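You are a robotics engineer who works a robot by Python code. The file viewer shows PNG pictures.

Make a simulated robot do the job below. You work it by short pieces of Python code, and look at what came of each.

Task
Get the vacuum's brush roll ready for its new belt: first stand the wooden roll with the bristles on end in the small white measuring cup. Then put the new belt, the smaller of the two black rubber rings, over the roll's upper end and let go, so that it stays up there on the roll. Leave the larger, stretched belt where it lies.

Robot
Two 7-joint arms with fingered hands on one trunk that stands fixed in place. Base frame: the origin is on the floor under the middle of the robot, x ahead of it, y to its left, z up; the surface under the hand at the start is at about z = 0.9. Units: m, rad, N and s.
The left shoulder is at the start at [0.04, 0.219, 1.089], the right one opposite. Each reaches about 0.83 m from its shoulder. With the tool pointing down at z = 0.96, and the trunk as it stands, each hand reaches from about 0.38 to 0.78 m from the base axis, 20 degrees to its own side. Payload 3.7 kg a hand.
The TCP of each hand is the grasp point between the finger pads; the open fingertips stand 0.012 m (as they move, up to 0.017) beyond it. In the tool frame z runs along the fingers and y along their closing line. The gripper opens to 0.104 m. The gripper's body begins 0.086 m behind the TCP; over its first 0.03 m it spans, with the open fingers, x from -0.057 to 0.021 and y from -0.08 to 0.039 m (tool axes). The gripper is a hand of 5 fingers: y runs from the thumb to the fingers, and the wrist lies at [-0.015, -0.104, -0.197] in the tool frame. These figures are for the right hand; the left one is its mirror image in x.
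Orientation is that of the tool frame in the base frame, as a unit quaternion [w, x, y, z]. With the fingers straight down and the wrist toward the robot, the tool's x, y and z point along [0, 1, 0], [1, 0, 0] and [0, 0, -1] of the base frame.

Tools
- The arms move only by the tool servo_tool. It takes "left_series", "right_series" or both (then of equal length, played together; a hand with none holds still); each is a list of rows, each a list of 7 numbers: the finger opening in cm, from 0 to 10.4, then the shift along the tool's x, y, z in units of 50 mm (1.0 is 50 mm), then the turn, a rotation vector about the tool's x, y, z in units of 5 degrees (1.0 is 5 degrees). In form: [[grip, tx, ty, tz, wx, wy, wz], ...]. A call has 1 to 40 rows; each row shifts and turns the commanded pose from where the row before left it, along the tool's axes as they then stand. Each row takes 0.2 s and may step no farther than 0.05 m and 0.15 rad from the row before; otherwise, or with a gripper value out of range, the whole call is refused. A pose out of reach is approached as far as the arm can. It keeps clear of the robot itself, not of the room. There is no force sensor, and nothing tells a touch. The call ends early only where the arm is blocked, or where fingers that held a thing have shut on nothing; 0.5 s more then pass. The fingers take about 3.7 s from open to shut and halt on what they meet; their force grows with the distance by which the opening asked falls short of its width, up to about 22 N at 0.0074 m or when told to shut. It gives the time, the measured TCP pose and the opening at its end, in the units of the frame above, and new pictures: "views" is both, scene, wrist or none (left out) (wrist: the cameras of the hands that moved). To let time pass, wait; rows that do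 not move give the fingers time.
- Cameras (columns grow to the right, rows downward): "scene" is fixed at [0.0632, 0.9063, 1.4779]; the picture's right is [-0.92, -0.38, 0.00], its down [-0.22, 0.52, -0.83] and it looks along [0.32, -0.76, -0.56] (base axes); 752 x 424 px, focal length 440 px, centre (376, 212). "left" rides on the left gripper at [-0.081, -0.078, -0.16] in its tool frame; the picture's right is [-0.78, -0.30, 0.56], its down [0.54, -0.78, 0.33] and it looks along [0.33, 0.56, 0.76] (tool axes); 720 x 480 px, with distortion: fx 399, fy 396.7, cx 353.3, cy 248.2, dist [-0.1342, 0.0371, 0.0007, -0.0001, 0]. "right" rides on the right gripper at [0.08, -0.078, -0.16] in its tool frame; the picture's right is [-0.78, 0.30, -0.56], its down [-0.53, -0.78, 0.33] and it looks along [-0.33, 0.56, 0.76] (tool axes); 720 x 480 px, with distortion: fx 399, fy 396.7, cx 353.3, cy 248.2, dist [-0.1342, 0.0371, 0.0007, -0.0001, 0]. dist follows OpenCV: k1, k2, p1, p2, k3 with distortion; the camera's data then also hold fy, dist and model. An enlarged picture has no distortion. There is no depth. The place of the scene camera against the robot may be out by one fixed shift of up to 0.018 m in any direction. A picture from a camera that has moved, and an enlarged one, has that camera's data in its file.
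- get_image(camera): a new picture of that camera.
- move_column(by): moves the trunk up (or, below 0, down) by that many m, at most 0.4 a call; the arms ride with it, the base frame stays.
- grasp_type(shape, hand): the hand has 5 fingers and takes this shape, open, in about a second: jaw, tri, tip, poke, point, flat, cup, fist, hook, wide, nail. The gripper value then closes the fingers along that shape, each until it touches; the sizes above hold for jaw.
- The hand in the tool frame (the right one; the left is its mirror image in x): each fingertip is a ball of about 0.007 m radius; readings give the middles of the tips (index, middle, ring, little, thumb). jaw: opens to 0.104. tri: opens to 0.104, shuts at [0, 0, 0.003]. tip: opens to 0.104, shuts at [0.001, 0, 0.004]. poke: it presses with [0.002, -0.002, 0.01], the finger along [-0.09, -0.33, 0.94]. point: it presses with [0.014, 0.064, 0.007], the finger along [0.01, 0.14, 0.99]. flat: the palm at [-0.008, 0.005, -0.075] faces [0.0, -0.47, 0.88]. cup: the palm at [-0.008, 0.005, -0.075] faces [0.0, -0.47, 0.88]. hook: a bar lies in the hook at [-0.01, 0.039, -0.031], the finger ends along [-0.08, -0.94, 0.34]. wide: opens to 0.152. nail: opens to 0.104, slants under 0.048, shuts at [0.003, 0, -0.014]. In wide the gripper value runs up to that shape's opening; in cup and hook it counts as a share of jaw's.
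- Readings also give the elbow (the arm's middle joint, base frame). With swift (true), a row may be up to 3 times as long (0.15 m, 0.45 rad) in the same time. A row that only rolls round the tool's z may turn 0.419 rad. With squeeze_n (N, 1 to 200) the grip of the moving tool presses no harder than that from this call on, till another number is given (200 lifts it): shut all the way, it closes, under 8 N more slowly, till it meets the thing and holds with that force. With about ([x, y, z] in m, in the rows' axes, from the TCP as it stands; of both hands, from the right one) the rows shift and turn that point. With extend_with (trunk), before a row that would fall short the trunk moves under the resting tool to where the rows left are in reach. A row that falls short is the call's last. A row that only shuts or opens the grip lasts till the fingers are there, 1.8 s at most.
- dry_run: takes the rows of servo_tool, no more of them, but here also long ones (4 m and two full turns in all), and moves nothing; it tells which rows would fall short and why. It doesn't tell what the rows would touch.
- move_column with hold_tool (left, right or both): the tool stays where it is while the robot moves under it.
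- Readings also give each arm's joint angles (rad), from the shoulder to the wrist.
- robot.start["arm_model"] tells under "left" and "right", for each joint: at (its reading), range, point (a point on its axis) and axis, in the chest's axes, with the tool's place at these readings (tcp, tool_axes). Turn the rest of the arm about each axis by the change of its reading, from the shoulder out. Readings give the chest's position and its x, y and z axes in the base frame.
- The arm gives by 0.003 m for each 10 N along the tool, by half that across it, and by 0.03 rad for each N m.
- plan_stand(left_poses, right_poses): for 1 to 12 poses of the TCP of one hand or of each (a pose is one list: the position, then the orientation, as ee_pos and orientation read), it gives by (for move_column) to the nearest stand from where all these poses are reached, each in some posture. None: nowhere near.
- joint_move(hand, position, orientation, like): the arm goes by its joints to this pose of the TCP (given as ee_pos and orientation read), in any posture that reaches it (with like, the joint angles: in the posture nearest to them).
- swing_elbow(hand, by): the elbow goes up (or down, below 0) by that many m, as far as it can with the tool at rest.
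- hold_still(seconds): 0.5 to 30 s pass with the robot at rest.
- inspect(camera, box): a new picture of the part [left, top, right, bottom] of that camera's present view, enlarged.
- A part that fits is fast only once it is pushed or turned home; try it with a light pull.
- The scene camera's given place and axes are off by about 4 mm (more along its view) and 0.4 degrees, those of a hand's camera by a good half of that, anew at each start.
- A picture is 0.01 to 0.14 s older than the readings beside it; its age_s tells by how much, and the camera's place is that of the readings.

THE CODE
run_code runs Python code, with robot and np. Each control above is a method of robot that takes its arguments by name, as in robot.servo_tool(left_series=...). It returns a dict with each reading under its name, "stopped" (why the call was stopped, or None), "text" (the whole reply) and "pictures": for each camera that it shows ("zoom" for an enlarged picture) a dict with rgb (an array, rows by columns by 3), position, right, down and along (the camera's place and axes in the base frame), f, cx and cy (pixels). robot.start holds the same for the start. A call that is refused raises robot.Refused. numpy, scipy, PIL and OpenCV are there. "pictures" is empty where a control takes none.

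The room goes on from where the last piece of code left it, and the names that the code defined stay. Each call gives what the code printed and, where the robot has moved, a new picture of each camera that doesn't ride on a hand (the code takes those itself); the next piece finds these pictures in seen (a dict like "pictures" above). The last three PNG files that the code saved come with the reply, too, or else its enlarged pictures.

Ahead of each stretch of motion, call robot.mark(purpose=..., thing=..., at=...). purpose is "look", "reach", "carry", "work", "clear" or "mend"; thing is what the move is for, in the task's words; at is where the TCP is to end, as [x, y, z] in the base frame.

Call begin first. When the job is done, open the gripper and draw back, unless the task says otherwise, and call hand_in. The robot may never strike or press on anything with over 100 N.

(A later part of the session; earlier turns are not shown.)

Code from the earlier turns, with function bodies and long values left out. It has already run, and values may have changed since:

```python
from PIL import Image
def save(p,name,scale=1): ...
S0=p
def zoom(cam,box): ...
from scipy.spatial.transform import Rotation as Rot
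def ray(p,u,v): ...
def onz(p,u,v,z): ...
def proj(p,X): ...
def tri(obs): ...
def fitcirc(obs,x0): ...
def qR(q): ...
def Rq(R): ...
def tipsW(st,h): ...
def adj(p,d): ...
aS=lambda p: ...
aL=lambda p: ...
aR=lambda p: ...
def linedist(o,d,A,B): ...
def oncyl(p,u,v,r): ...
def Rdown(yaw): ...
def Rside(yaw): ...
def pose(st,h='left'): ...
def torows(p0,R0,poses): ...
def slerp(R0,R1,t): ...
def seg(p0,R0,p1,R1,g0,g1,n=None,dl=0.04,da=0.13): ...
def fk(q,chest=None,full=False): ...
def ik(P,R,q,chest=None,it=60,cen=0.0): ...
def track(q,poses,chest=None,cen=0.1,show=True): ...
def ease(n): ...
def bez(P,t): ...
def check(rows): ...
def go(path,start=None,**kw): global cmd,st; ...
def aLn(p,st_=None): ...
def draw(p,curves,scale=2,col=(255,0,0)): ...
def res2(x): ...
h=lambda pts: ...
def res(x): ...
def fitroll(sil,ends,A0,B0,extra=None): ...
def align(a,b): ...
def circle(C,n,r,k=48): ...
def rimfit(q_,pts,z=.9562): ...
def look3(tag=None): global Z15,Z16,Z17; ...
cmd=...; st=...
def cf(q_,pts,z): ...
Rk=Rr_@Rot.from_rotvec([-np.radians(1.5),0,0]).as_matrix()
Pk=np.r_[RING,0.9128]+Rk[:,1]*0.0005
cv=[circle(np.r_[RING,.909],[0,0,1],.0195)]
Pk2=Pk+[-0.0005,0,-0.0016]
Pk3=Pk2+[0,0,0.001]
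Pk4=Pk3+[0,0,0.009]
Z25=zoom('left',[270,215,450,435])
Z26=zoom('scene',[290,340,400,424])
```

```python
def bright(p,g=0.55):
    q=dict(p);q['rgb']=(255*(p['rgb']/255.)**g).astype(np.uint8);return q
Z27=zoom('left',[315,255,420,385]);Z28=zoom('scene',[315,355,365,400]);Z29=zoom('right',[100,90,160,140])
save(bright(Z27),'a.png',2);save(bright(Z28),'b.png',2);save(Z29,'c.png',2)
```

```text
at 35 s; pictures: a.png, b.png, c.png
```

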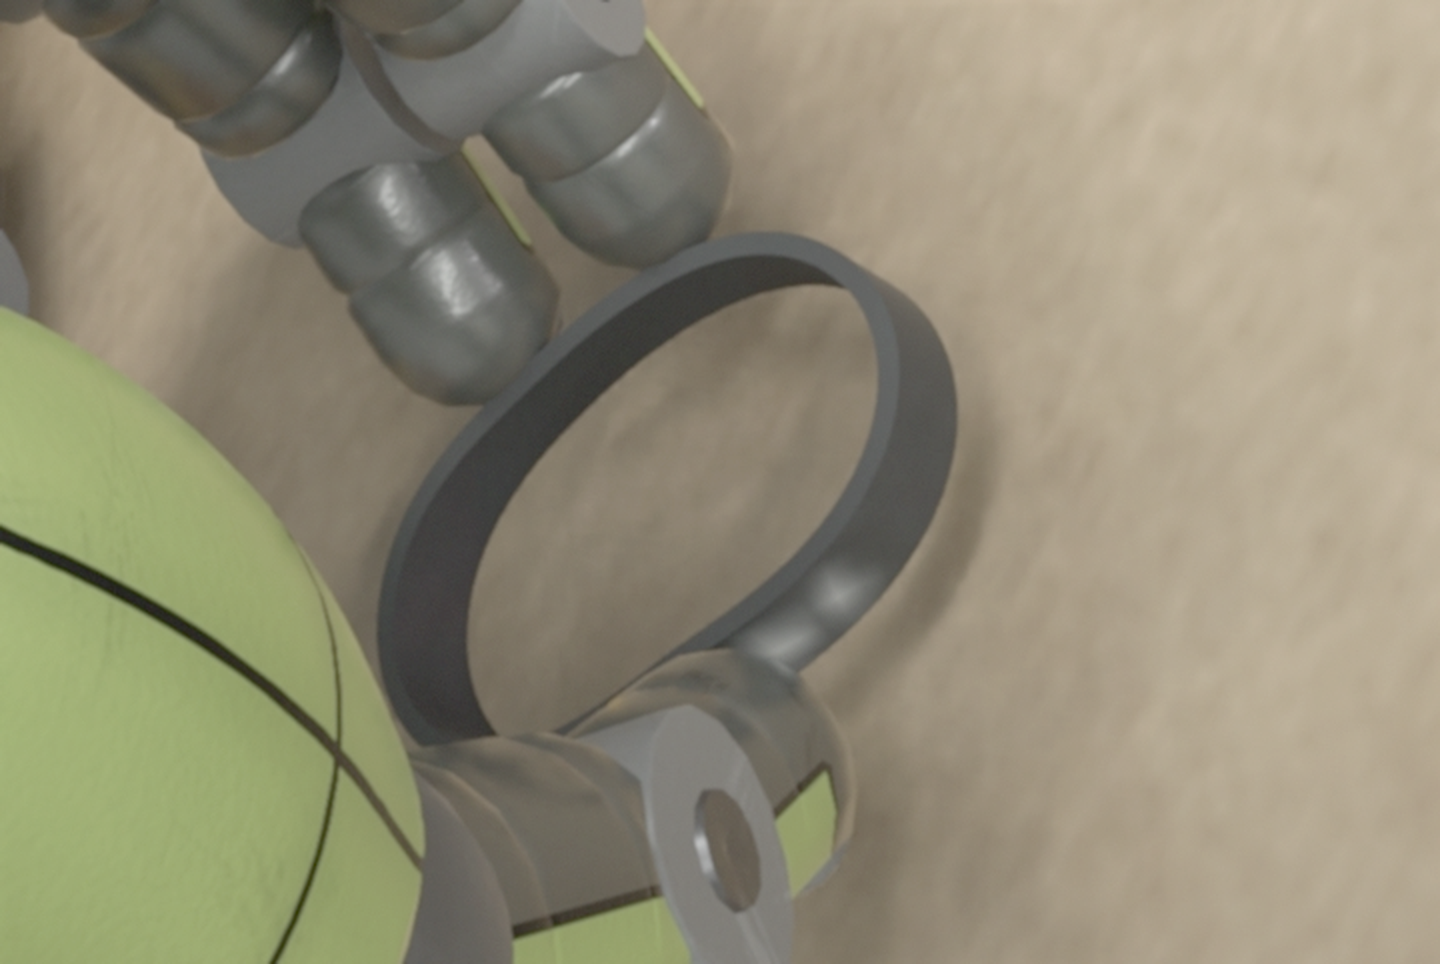

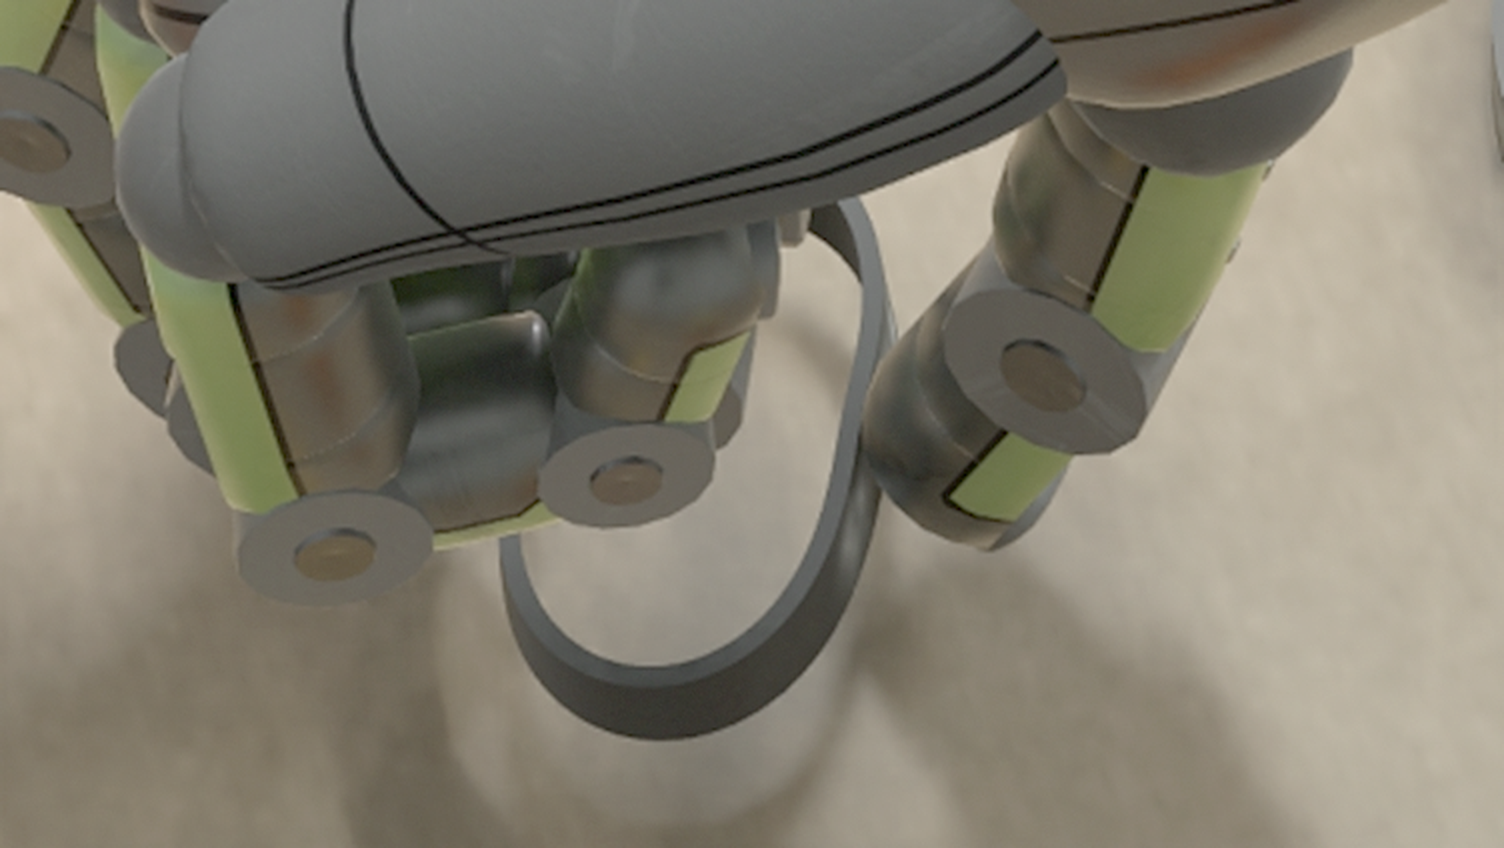

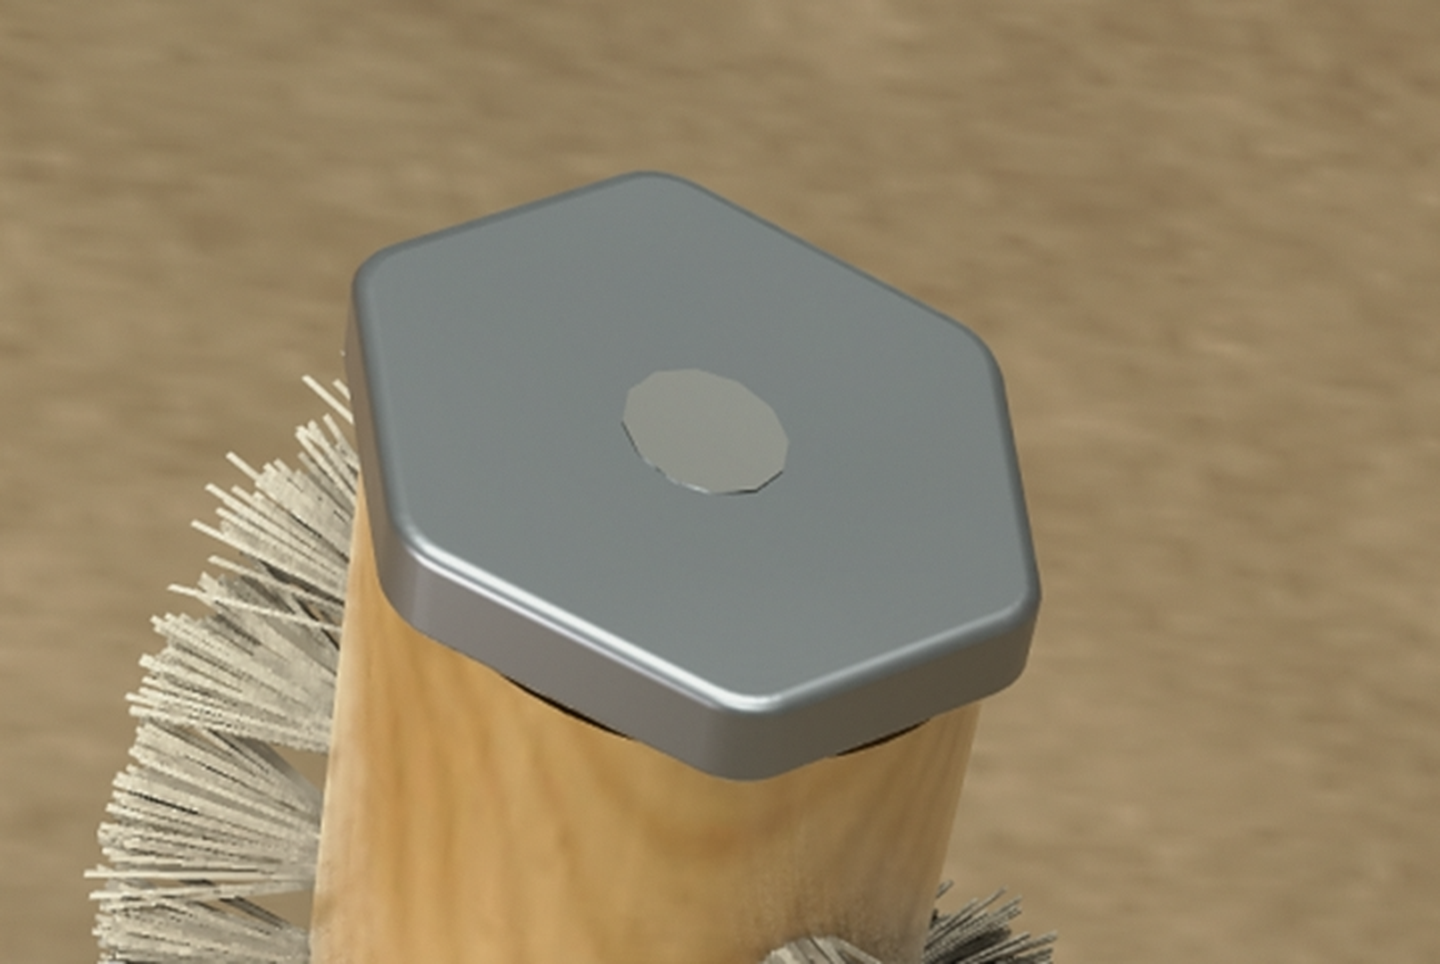

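```python
p,R=pose(st)
def ontool(q_,u,v,zt,pr=None):
    p_,R_=pr or pose(st);o,d=ray(q_,u,v);o=R_.T@(o-p_);d=R_.T@d;return o+d*(zt-o[2])/d[2]
inner=h([(770,255),(690,272),(620,312),(550,368),(480,435),(425,510),(398,600),(400,680),(560,728),(660,660),(740,600),(820,527),(870,440),(876,360),(845,287)])
innerS=h([(520,540),(555,622),(650,667),(750,625),(815,535),(840,430),(862,300),(838,205)])
for zt in (.002,.0035,.005):
    PL=np.array([ontool(aLn(Z27),u,v,zt) for u,v in inner]);PS=np.array([ontool(aS(Z28),u,v,zt) for u,v in innerS])
    print(zt,(PL[:,:2]*1000).round(1).tolist(),'\n',(PS[:,:2]*1000).round(1).tolist())
hx=np.array([onz(aR(Z29),u,v,1.0516) for u,v in h([(655,170),(362,262),(398,548),(750,716),(1035,612),(987,345)])]);c=hx.mean(0)
print(c,np.linalg.norm(hx-c,axis=1),np.degrees(np.arctan2(*(hx-c)[:,[1,0]].T)))
print(onz(aR(Z29),705/2,431/2,1.0521))
```

```text
0.002 [[-16.4, 10.3], [-10.4, 12.5], [-4.4, 12.8], [2.2, 12.0], [9.2, 10.5], [15.3, 7.7], [19.5, 2.8], [21.1, -2.5], [10.1, -11.5], [1.4, -10.9], [-5.5, -10.1], [-12.6, -8.5], [-18.1, -5.1], [-20.6, -0.5], [-20.5, 5.2]] 
 [[16.1, 11.7], [22.1, 7.1], [24.0, -0.9], [19.0, -7.1], [10.6, -9.7], [1.4, -9.2], [-10.0, -7.7], [-17.8, -3.6]]
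0.0035 [[-15.8, 11.1], [-9.7, 13.4], [-3.6, 13.7], [3.0, 12.9], [10.1, 11.3], [16.2, 8.5], [20.4, 3.6], [22.1, -1.8], [11.0, -10.8], [2.2, -10.2], [-4.8, -9.4], [-12.0, -7.9], [-17.5, -4.4], [-20.0, 0.3], [-20.0, 6.0]] 
 [[15.2, 12.0], [21.2, 7.4], [23.1, -0.5], [18.0, -6.8], [9.6, -9.5], [0.4, -8.9], [-11.0, -7.4], [-18.9, -3.3]]
0.005 [[-15.2, 12.0], [-9.1, 14.2], [-2.9, 14.5], [3.8, 13.7], [10.9, 12.1], [17.1, 9.3], [21.4, 4.3], [23.1, -1.1], [11.9, -10.2], [3.0, -9.6], [-4.1, -8.8], [-11.3, -7.2], [-16.9, -3.7], [-19.5, 1.0], [-19.4, 6.8]] 
 [[14.2, 12.3], [20.2, 7.7], [22.1, -0.2], [17.1, -6.5], [8.6, -9.2], [-0.6, -8.6], [-12.1, -7.1], [-19.9, -3.0]]
[0.5359 0.1877 1.0516] [0.0135 0.0133 0.0137 0.0134 0.0134 0.0134] [  40.3372   99.1077  160.4629 -139.9016  -80.0658  -20.044 ]
[0.536  0.1877 1.0521]
at 35 s; pictures: none, as the robot has not moved
```

```python
TOPc=np.array([0.5350,0.1878,1.052])
Rt_=Rdown(-55)@Rot.from_rotvec([-np.radians(1.5),0,0]).as_matrix()
ct=np.array([0.0012,0.0016,0.0038])  # centre of belt's top edge in tool
Pt=TOPc+[0,0,0.008+0.012]-Rt_@ct;print(Pt)
n=26;tt=np.arange(1,n+1)/n;tt=0.25*tt+0.75*(3*tt**2-2*tt**3)
path=[(bez([Pk4,Pk4+[0,0,.09],Pk4+[.04,-.06,.2],Pt+[-.08,.11,.07],Pt+[0,0,.04],Pt],t),slerp(Rk,Rt_,float(np.clip((t-.1)/.82,0,1))),3.2) for t in tt]
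rows=torows(Pk4,Rk,path+[(Pt-[0,0,.03],Rt_,3.2)]);check(rows);r=robot.dry_run(left_series=rows);print(r['text'][:300])
q=np.array(st['left_joint angles'])
for i in range(0,n,3): q=track(q,path[i:i+3],cen=0.01)
```

```text
[0.533  0.1885 1.0758]
n 27 max step 0.04032593538068412 0.0730474069964434
every row is in reach
left fingertips at the last pose, as now bent (base frame): [[0.54, 0.163, 1.042], [0.553, 0.175, 1.042], [0.549, 0.21, 1.102], [0.558, 0.217, 1.109], [0.522, 0.204, 1.042]]
[ 1.17  2.28 -1.27  2.02  1.85 -0.78 -0.08] 0.0 elbow [-0.1327  0.472   1.1715] wrist [0.1461 0.5585 1.1415]
[ 1.21  2.24 -1.11  1.99  1.91 -0.97 -0.11] 0.0 elbow [-0.126   0.4789  1.1633] wrist [0.1572 0.5519 1.1885]
[ 1.2   2.08 -0.86  1.95  1.97 -1.19 -0.12] 0.0 elbow [-0.086   0.5029  1.1544] wrist [0.1927 0.5273 1.2432]
[ 1.04  1.7  -0.4   1.91  1.86 -1.47  0.03] 0.0 elbow [0.0239 0.5346 1.1234] wrist [0.2585 0.4707 1.2876]
[ 1.34  1.09 -0.43  1.8   1.58 -1.83  0.12] 0.0 elbow [0.1972 0.4958 1.0732] wrist [0.3413 0.3969 1.309 ]
[ 1.47  0.84 -0.63  1.63  1.53 -1.76  0.01] 0.0 elbow [0.2622 0.4481 1.0851] wrist [0.4164 0.3337 1.3071]
[ 1.5   0.72 -0.74  1.49  1.56 -1.69 -0.16] 0.0 elbow [0.2899 0.4178 1.089 ] wrist [0.4656 0.2994 1.2921]
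[ 1.5   0.7  -0.79  1.46  1.58 -1.63 -0.22] 0.0 elbow [0.2946 0.4118 1.0872] wrist [0.4817 0.2879 1.2764]
[ 1.5   0.71 -0.82  1.47  1.59 -1.61 -0.22] 0.0 elbow [0.2925 0.4145 1.0865] wrist [0.4825 0.2868 1.2702]
at 35 s; pictures: scene
```

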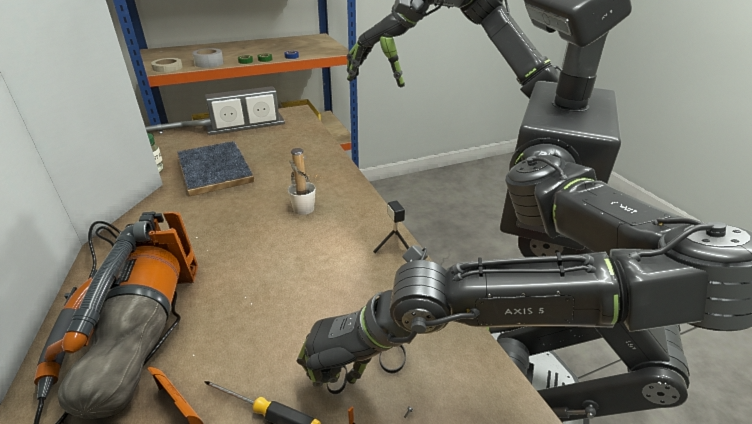

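```python
robot.mark(purpose='carry',thing='new belt (smaller black rubber ring)',at=[float(Pt[0]),float(Pt[1]),1.05])
go(path,start=cmd)
def look4():
    global ZA,ZB,ZC
    ZA=zoom('left',[315,255,450,385]);ZB=zoom('scene',[275,122,325,172]);ZC=zoom('right',[85,55,185,160])
look4()
save(bright(ZA,.7),'a.png',2);save(bright(ZB,.7),'b.png',2);save(bright(ZC,.7),'c.png',2)
```

```text
n 26 max step 0.04032593538068412 0.0730474069964434
stopped None | pos [0.5351 0.1889 1.0774] err [0.0021 0.0004 0.0016] rot err deg [-0.1306 -0.1669  0.167 ]
grip 0.0287 [[-0.0089, 0.0238, 0.0037], [0.0095, 0.0221, 0.0042], [0.0257, -0.0073, -0.0562], [0.0361, -0.008, -0.0633], [0.0002, -0.0198, 0.0034]] 
q [-0.789, 2.398, 0.944, 1.459, 2.419, -0.988, -0.503] elbow [0.222, 0.4247, 1.2516] chest [0.0018, 0.0024, 1.0887] t 41.3
at 41 s; pictures: scene, a.png, b.png, c.png
```

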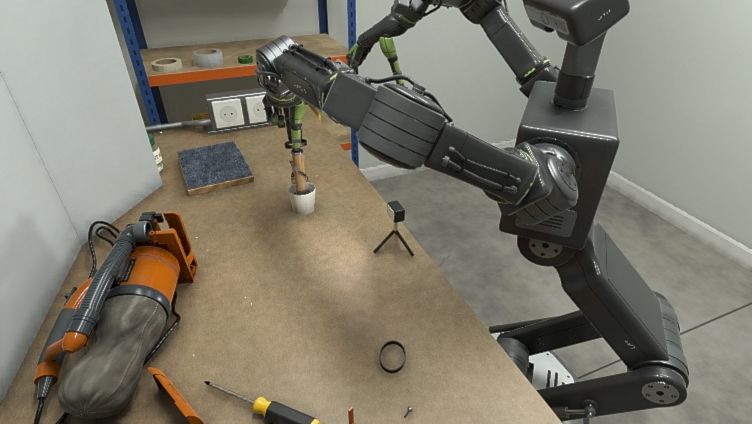

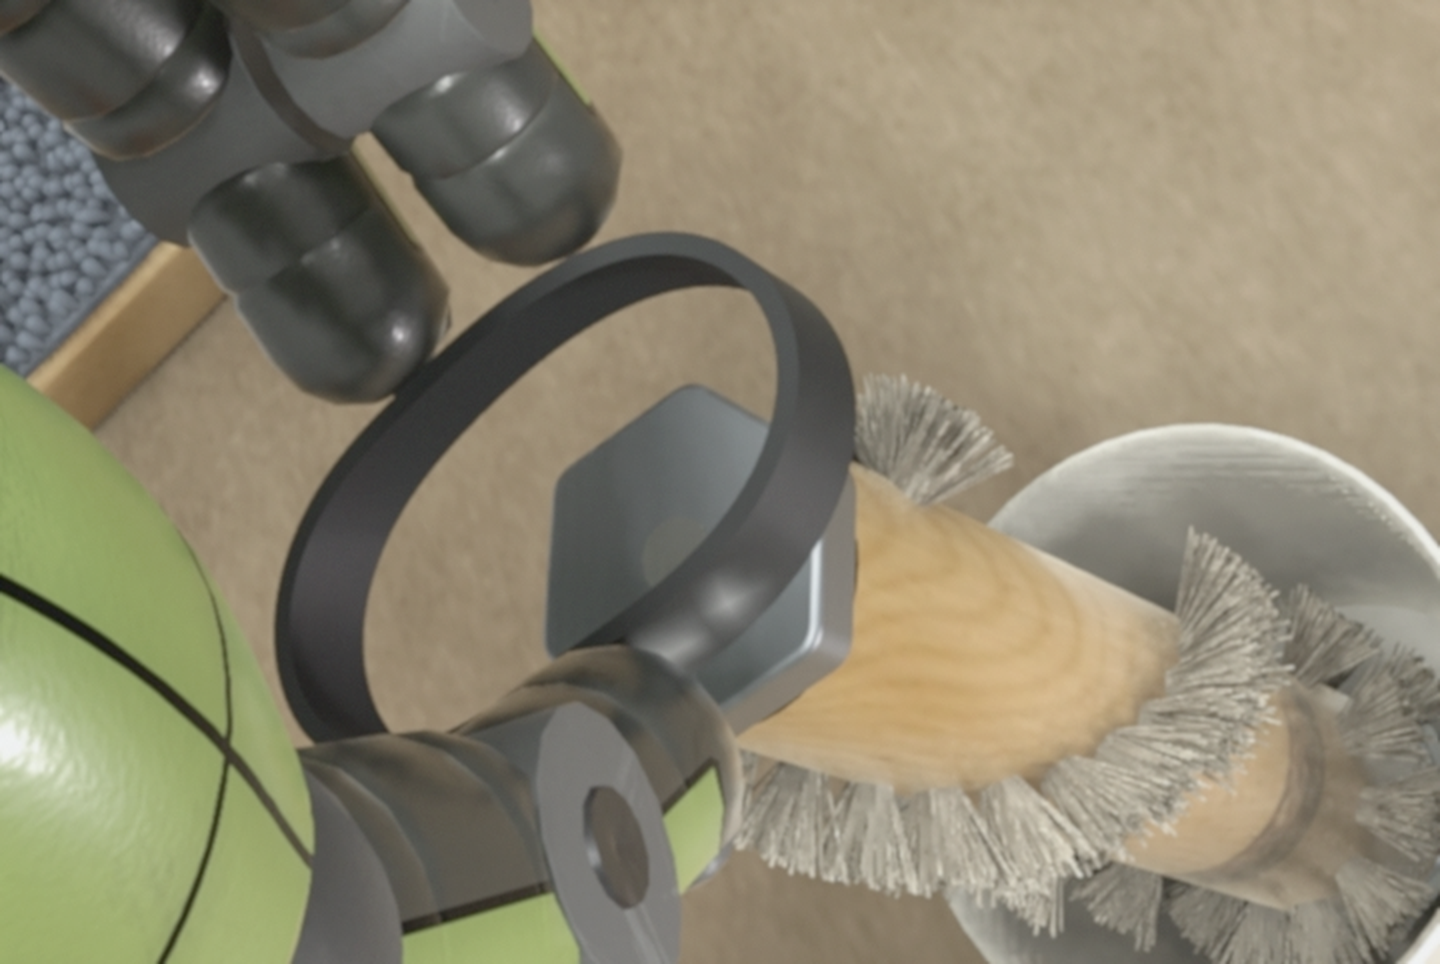

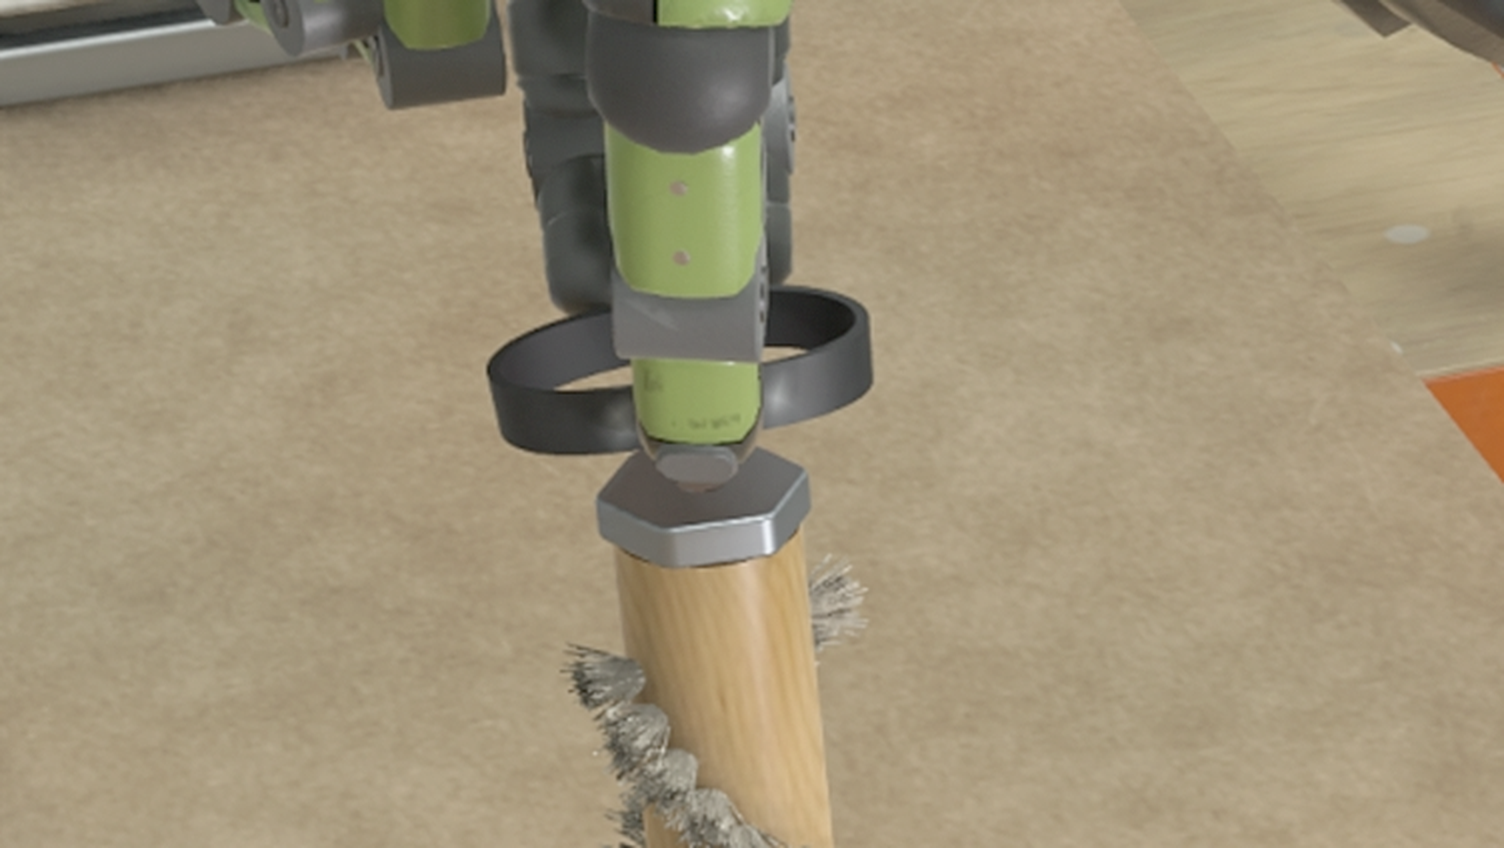

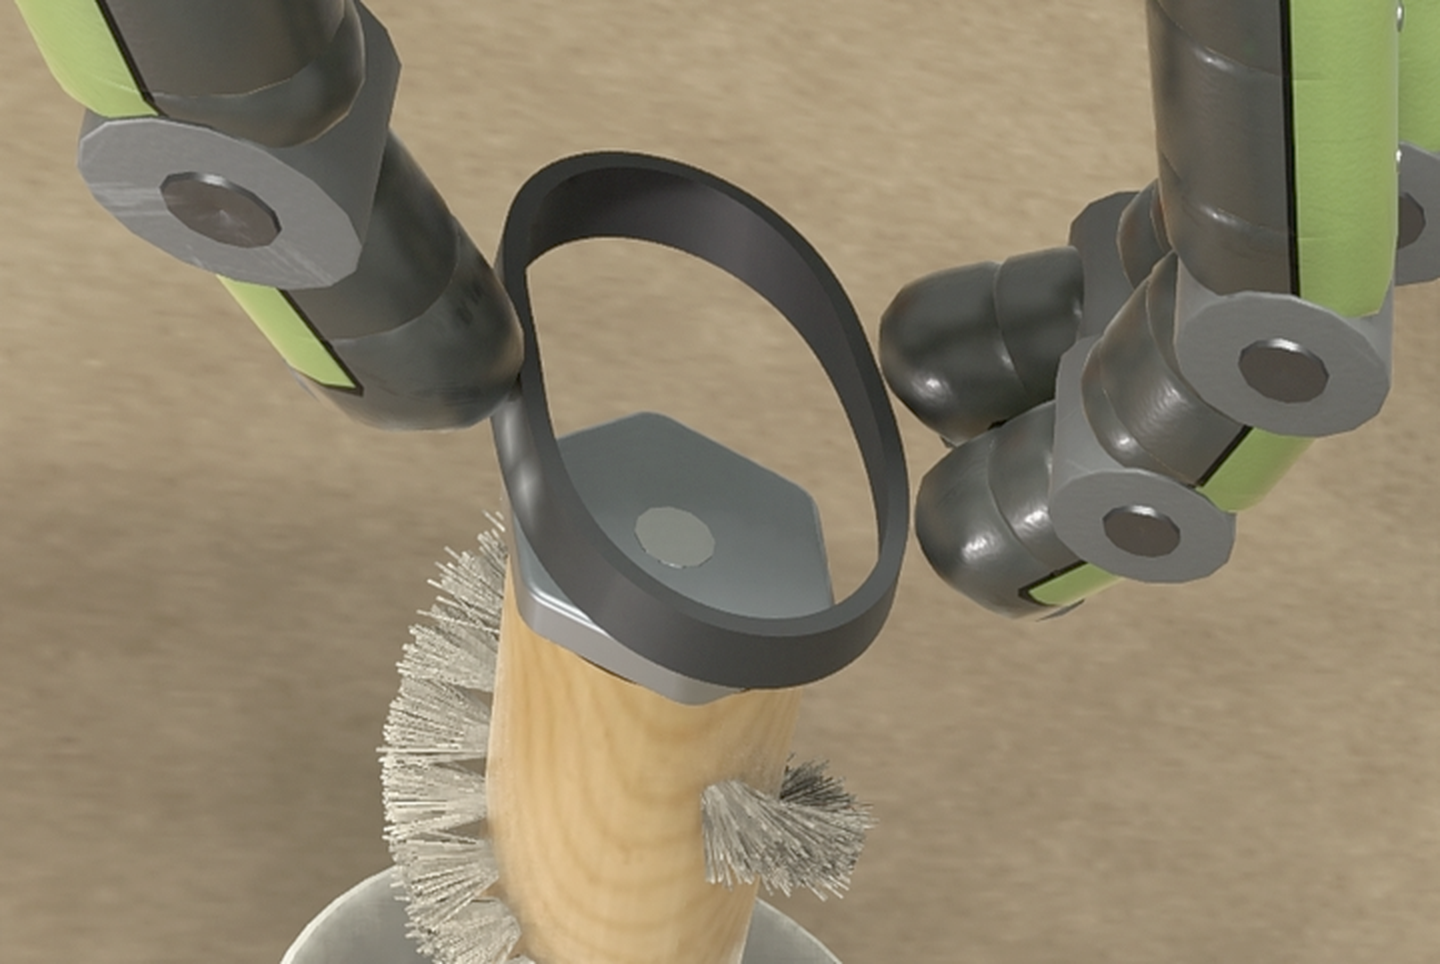

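```python
ey=np.array([np.cos(np.radians(-50)),np.sin(np.radians(-50)),0]);ex=np.array([-ey[1],ey[0],0])
def rel(q_,pts,z,c): 
    P=np.array([onz(q_,u,v,z) for u,v in h(pts)])-c;return np.stack([P@ex,P@ey],1)*1000
import PIL.ImageDraw as ID
def plot(sets,name):
    im=Image.new('RGB',(900,700),'white');d=ID.Draw(im);T=lambda p:(450+p[0]*15,350-p[1]*15)
    for k in range(-30,31,5): d.line([T((k,-25)),T((k,25))],fill=(225,225,225) if k else (120,120,120));d.line([T((-30,k)),T((30,k))],fill=(225,225,225) if k else (120,120,120))
    d.polygon([T((13.7*np.cos(a),13.7*np.sin(a))) for a in np.radians(np.arange(0,360,60))],outline='black')
    for P,c in sets:
        for p_ in P: x_,y_=T(p_);d.ellipse([x_-3,y_-3,x_+3,y_+3],fill=c)
    im.save(name)
qL,qS,qRr=aLn(ZA),aS(ZB),aR(ZC)
print(tri([(qL,684/2,558/2),(qS,703/2,487/2),(qRr,674/2,537/2)]))
cL,cS,cR=onz(qL,684/2,558/2,1.052),onz(qS,703/2,487/2,1.052),onz(qRr,674/2,537/2,1.052);print(cL,cS,cR)
inL=[(665,255),(585,272),(520,310),(450,365),(380,432),(322,510),(293,600),(297,685),(560,656),(640,596),(720,520),(768,437),(776,360),(742,287)]
inR=[(620,167),(545,200),(524,270),(535,350),(552,430),(590,515),(660,582),(780,618),(850,598),(880,550),(889,480),(860,375),(815,280),(730,197)]
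inS=[(497,370),(540,335),(605,318),(790,293),(850,305),(856,325),(800,352),(600,387),(530,388)]
for z in (1.071,1.0735):
    plot([(rel(qL,inL,z,cL),'red'),(rel(qRr,inR,z,cR),'blue'),(rel(qS,inS,z,cS),'green')],f'p{z}.png')
```

```text
(array([0.5342, 0.1879, 1.0526]), [0.001, 0.0004, 0.0012])
[0.5338 0.1872 1.052 ] [0.5343 0.1877 1.052 ] [0.5359 0.1889 1.052 ]
at 41 s; pictures: p1.071.png, p1.0735.png
```

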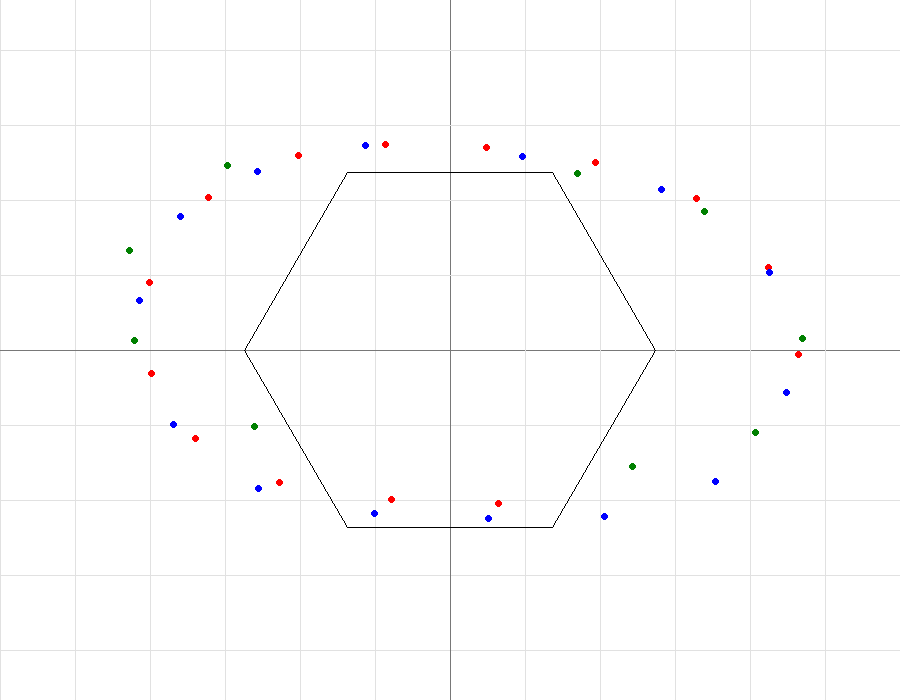

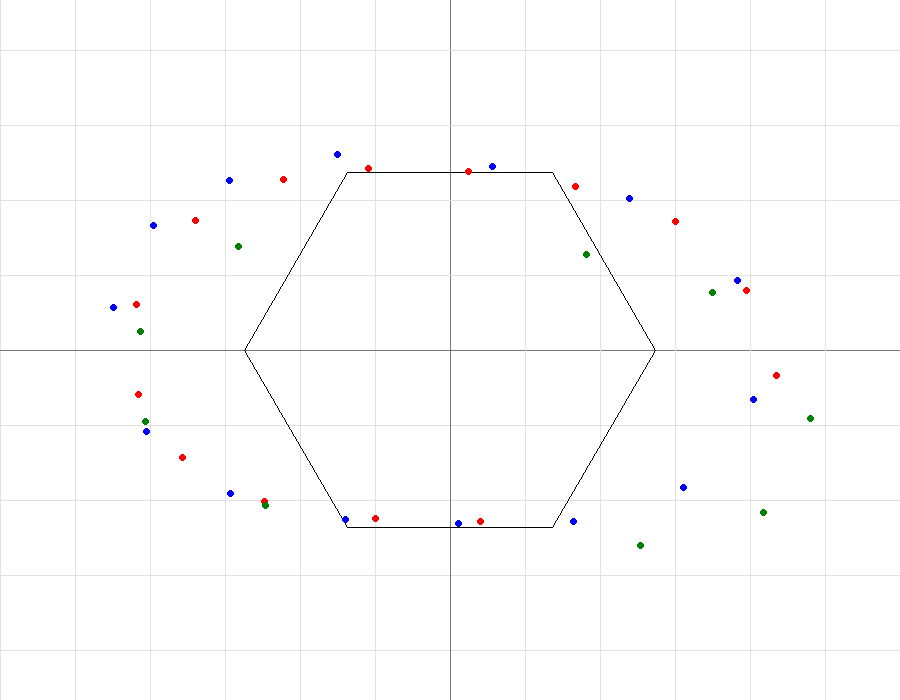

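```python
Pt2=Pt-0.0012*ex-0.0008*ey-[0,0,.0075]
go([(Pt+(Pt2-Pt)*.4,Rt_,3.2),(Pt+(Pt2-Pt)*.8,Rt_,3.2),(Pt2,Rt_,3.7)],start=cmd)
look4()
save(bright(ZA,.7),'a.png',2);save(bright(ZB,.7),'b.png',2);save(bright(ZC,.7),'c.png',2)
```

```text
n 3 max step 0.00305496317490092 1.8294287013228396e-16
stopped None | pos [0.5317 0.1882 1.0684] err [ 0.0001 -0.0001  0.0001] rot err deg [-0.1306 -0.1669  0.167 ]
grip 0.0364 [[-0.0087, 0.0266, 0.0041], [0.0089, 0.0248, 0.0044], [0.0251, -0.0064, -0.0548], [0.0365, -0.0078, -0.0617], [0.0003, -0.0263, 0.0034]] 
q [-0.794, 2.386, 0.937, 1.484, 2.41, -0.967, -0.499] elbow [0.2208, 0.4249, 1.2544] chest [0.0017, 0.0025, 1.0887] t 42.4
at 43 s; pictures: scene, a.png, b.png, c.png
```

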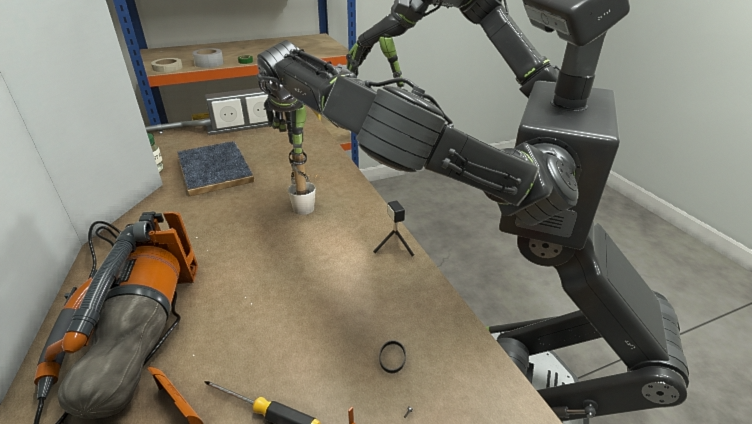

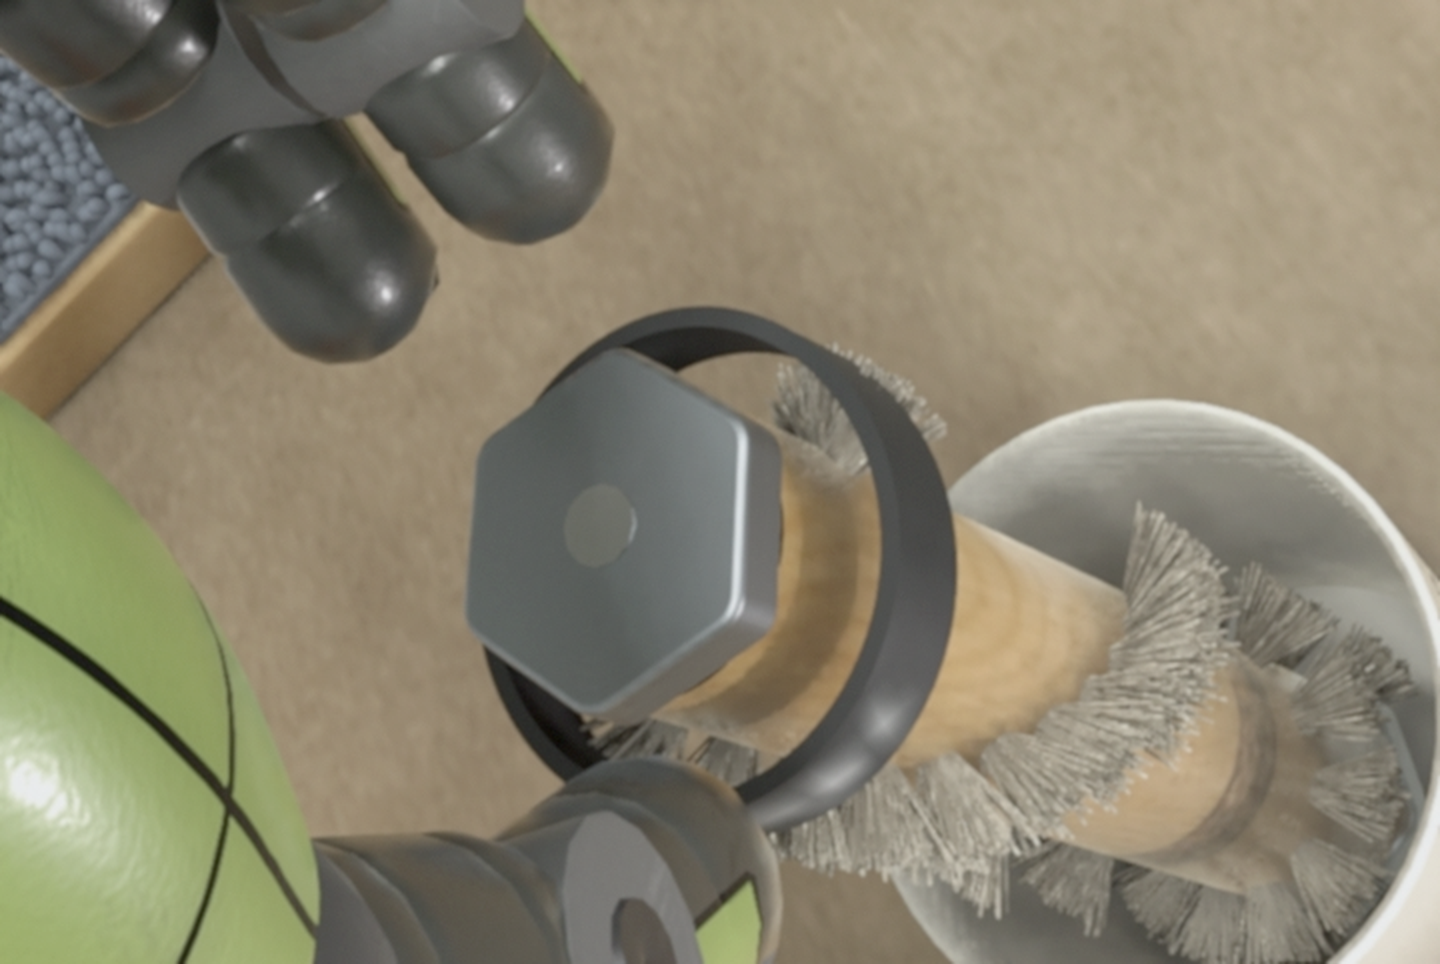

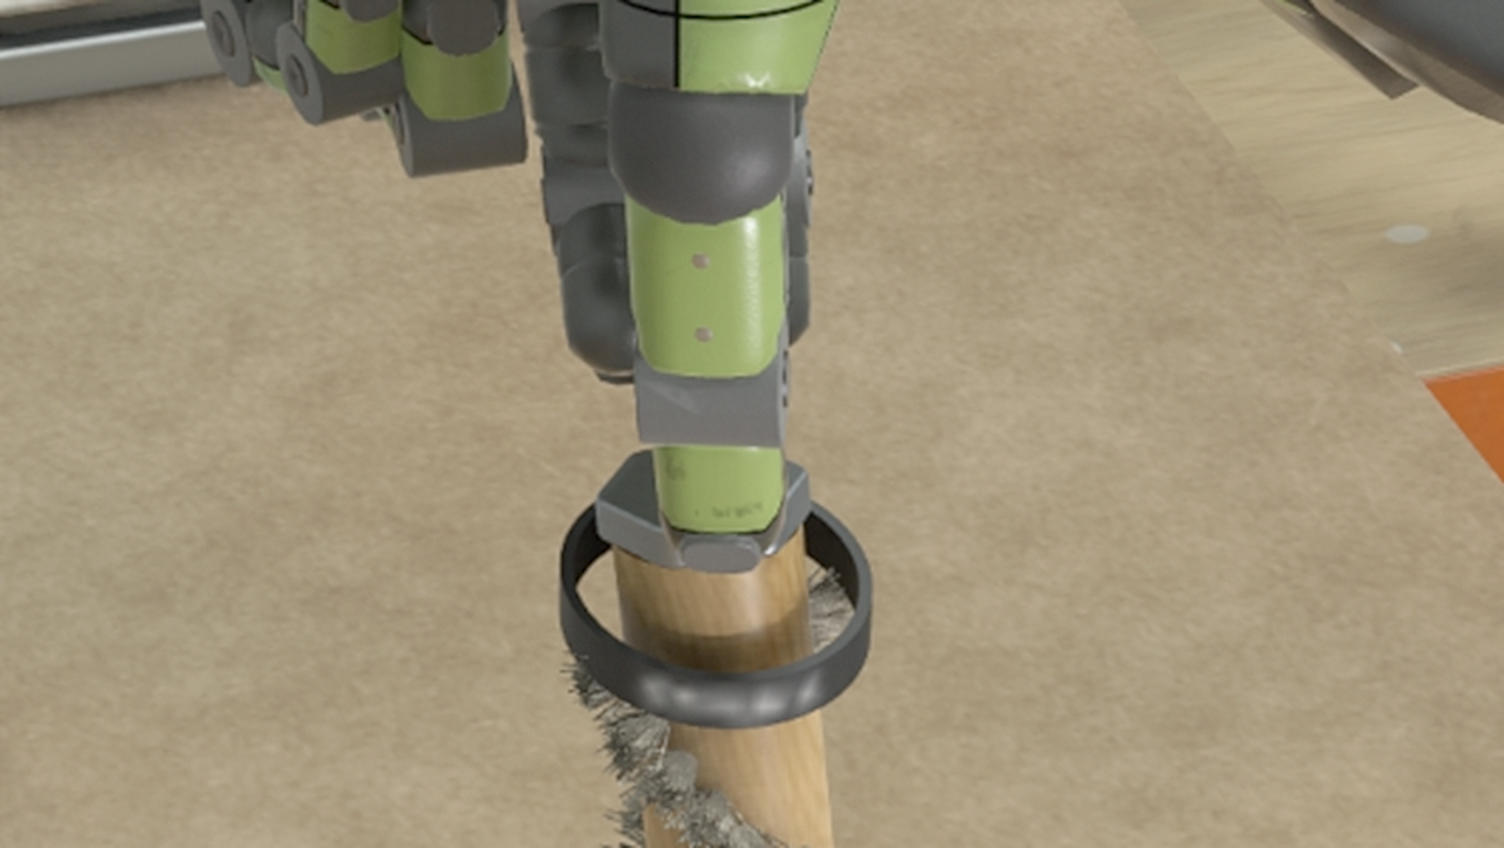

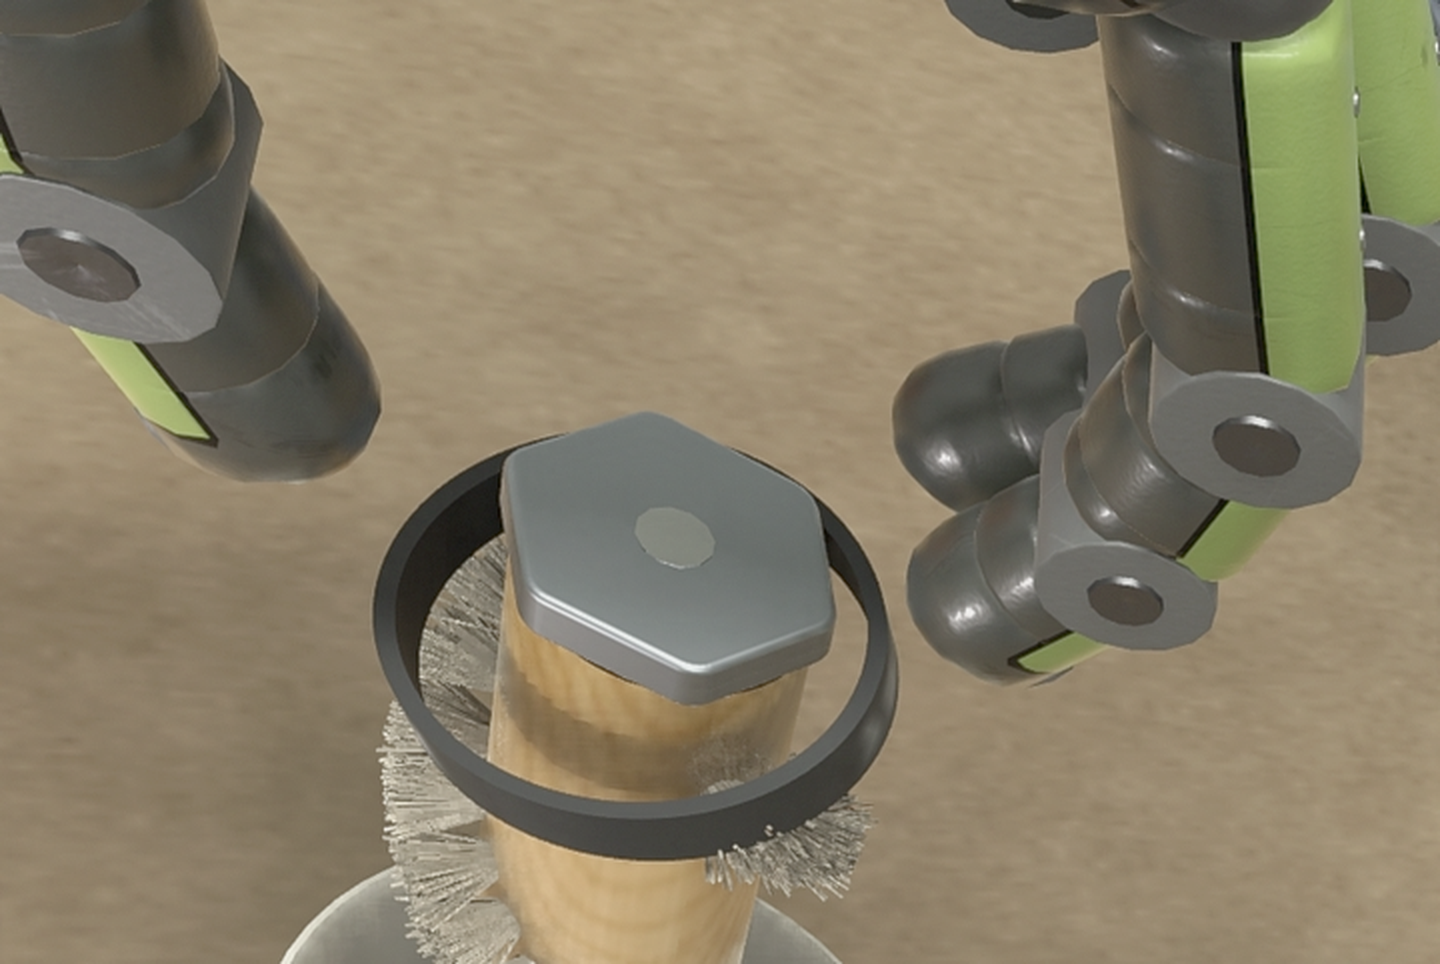

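```python
Pe=Pt2+[-.06,.12,.10]
path=[(bez([Pt2,Pt2+[0,0,.075],Pe],t),Rt_,3.7+(9-3.7)*t) for t in ease(10)]
r=robot.dry_run(left_series=torows(Pt2,Rt_,path));print(r['text'][:100]);assert 'every row' in r['text']
robot.mark(purpose='clear',thing='new belt (smaller black rubber ring)',at=[float(v) for v in Pe])
go(path,start=cmd)
ZE=zoom('scene',[265,135,340,222]);ZF=zoom('right',[60,70,200,235])
S9=robot.get_image(camera='scene')['pictures']['scene']
save(ZE,'a.png',2);save(ZF,'b.png',2)
save(np.clip(np.abs(S9['rgb'].astype(int)-S0['rgb'].astype(int)).max(2)*3,0,255).astype(np.uint8),'c.png',2)
```

```text
every row is in reach
left fingertips at the last pose, as now bent (base frame): [[0.479, 0.282, 1.
n 10 max step 0.02381488815426184 0.0
stopped None | pos [0.4716 0.3079 1.1668] err [-0.     -0.0004 -0.0015] rot err deg [-0.1306 -0.1669  0.167 ]
grip 0.0884 [[-0.009, 0.0526, 0.0037], [0.0088, 0.0524, 0.004], [0.0251, -0.0064, -0.0548], [0.0365, -0.0078, -0.0617], [-0.0003, -0.0533, 0.0027]] 
q [-0.585, 2.185, 0.993, 1.339, 2.416, -1.396, -0.609] elbow [0.1561, 0.4672, 1.2441] chest [0.0014, 0.0029, 1.0883] t 45.7
at 46 s; pictures: scene, a.png, b.png, c.png
```

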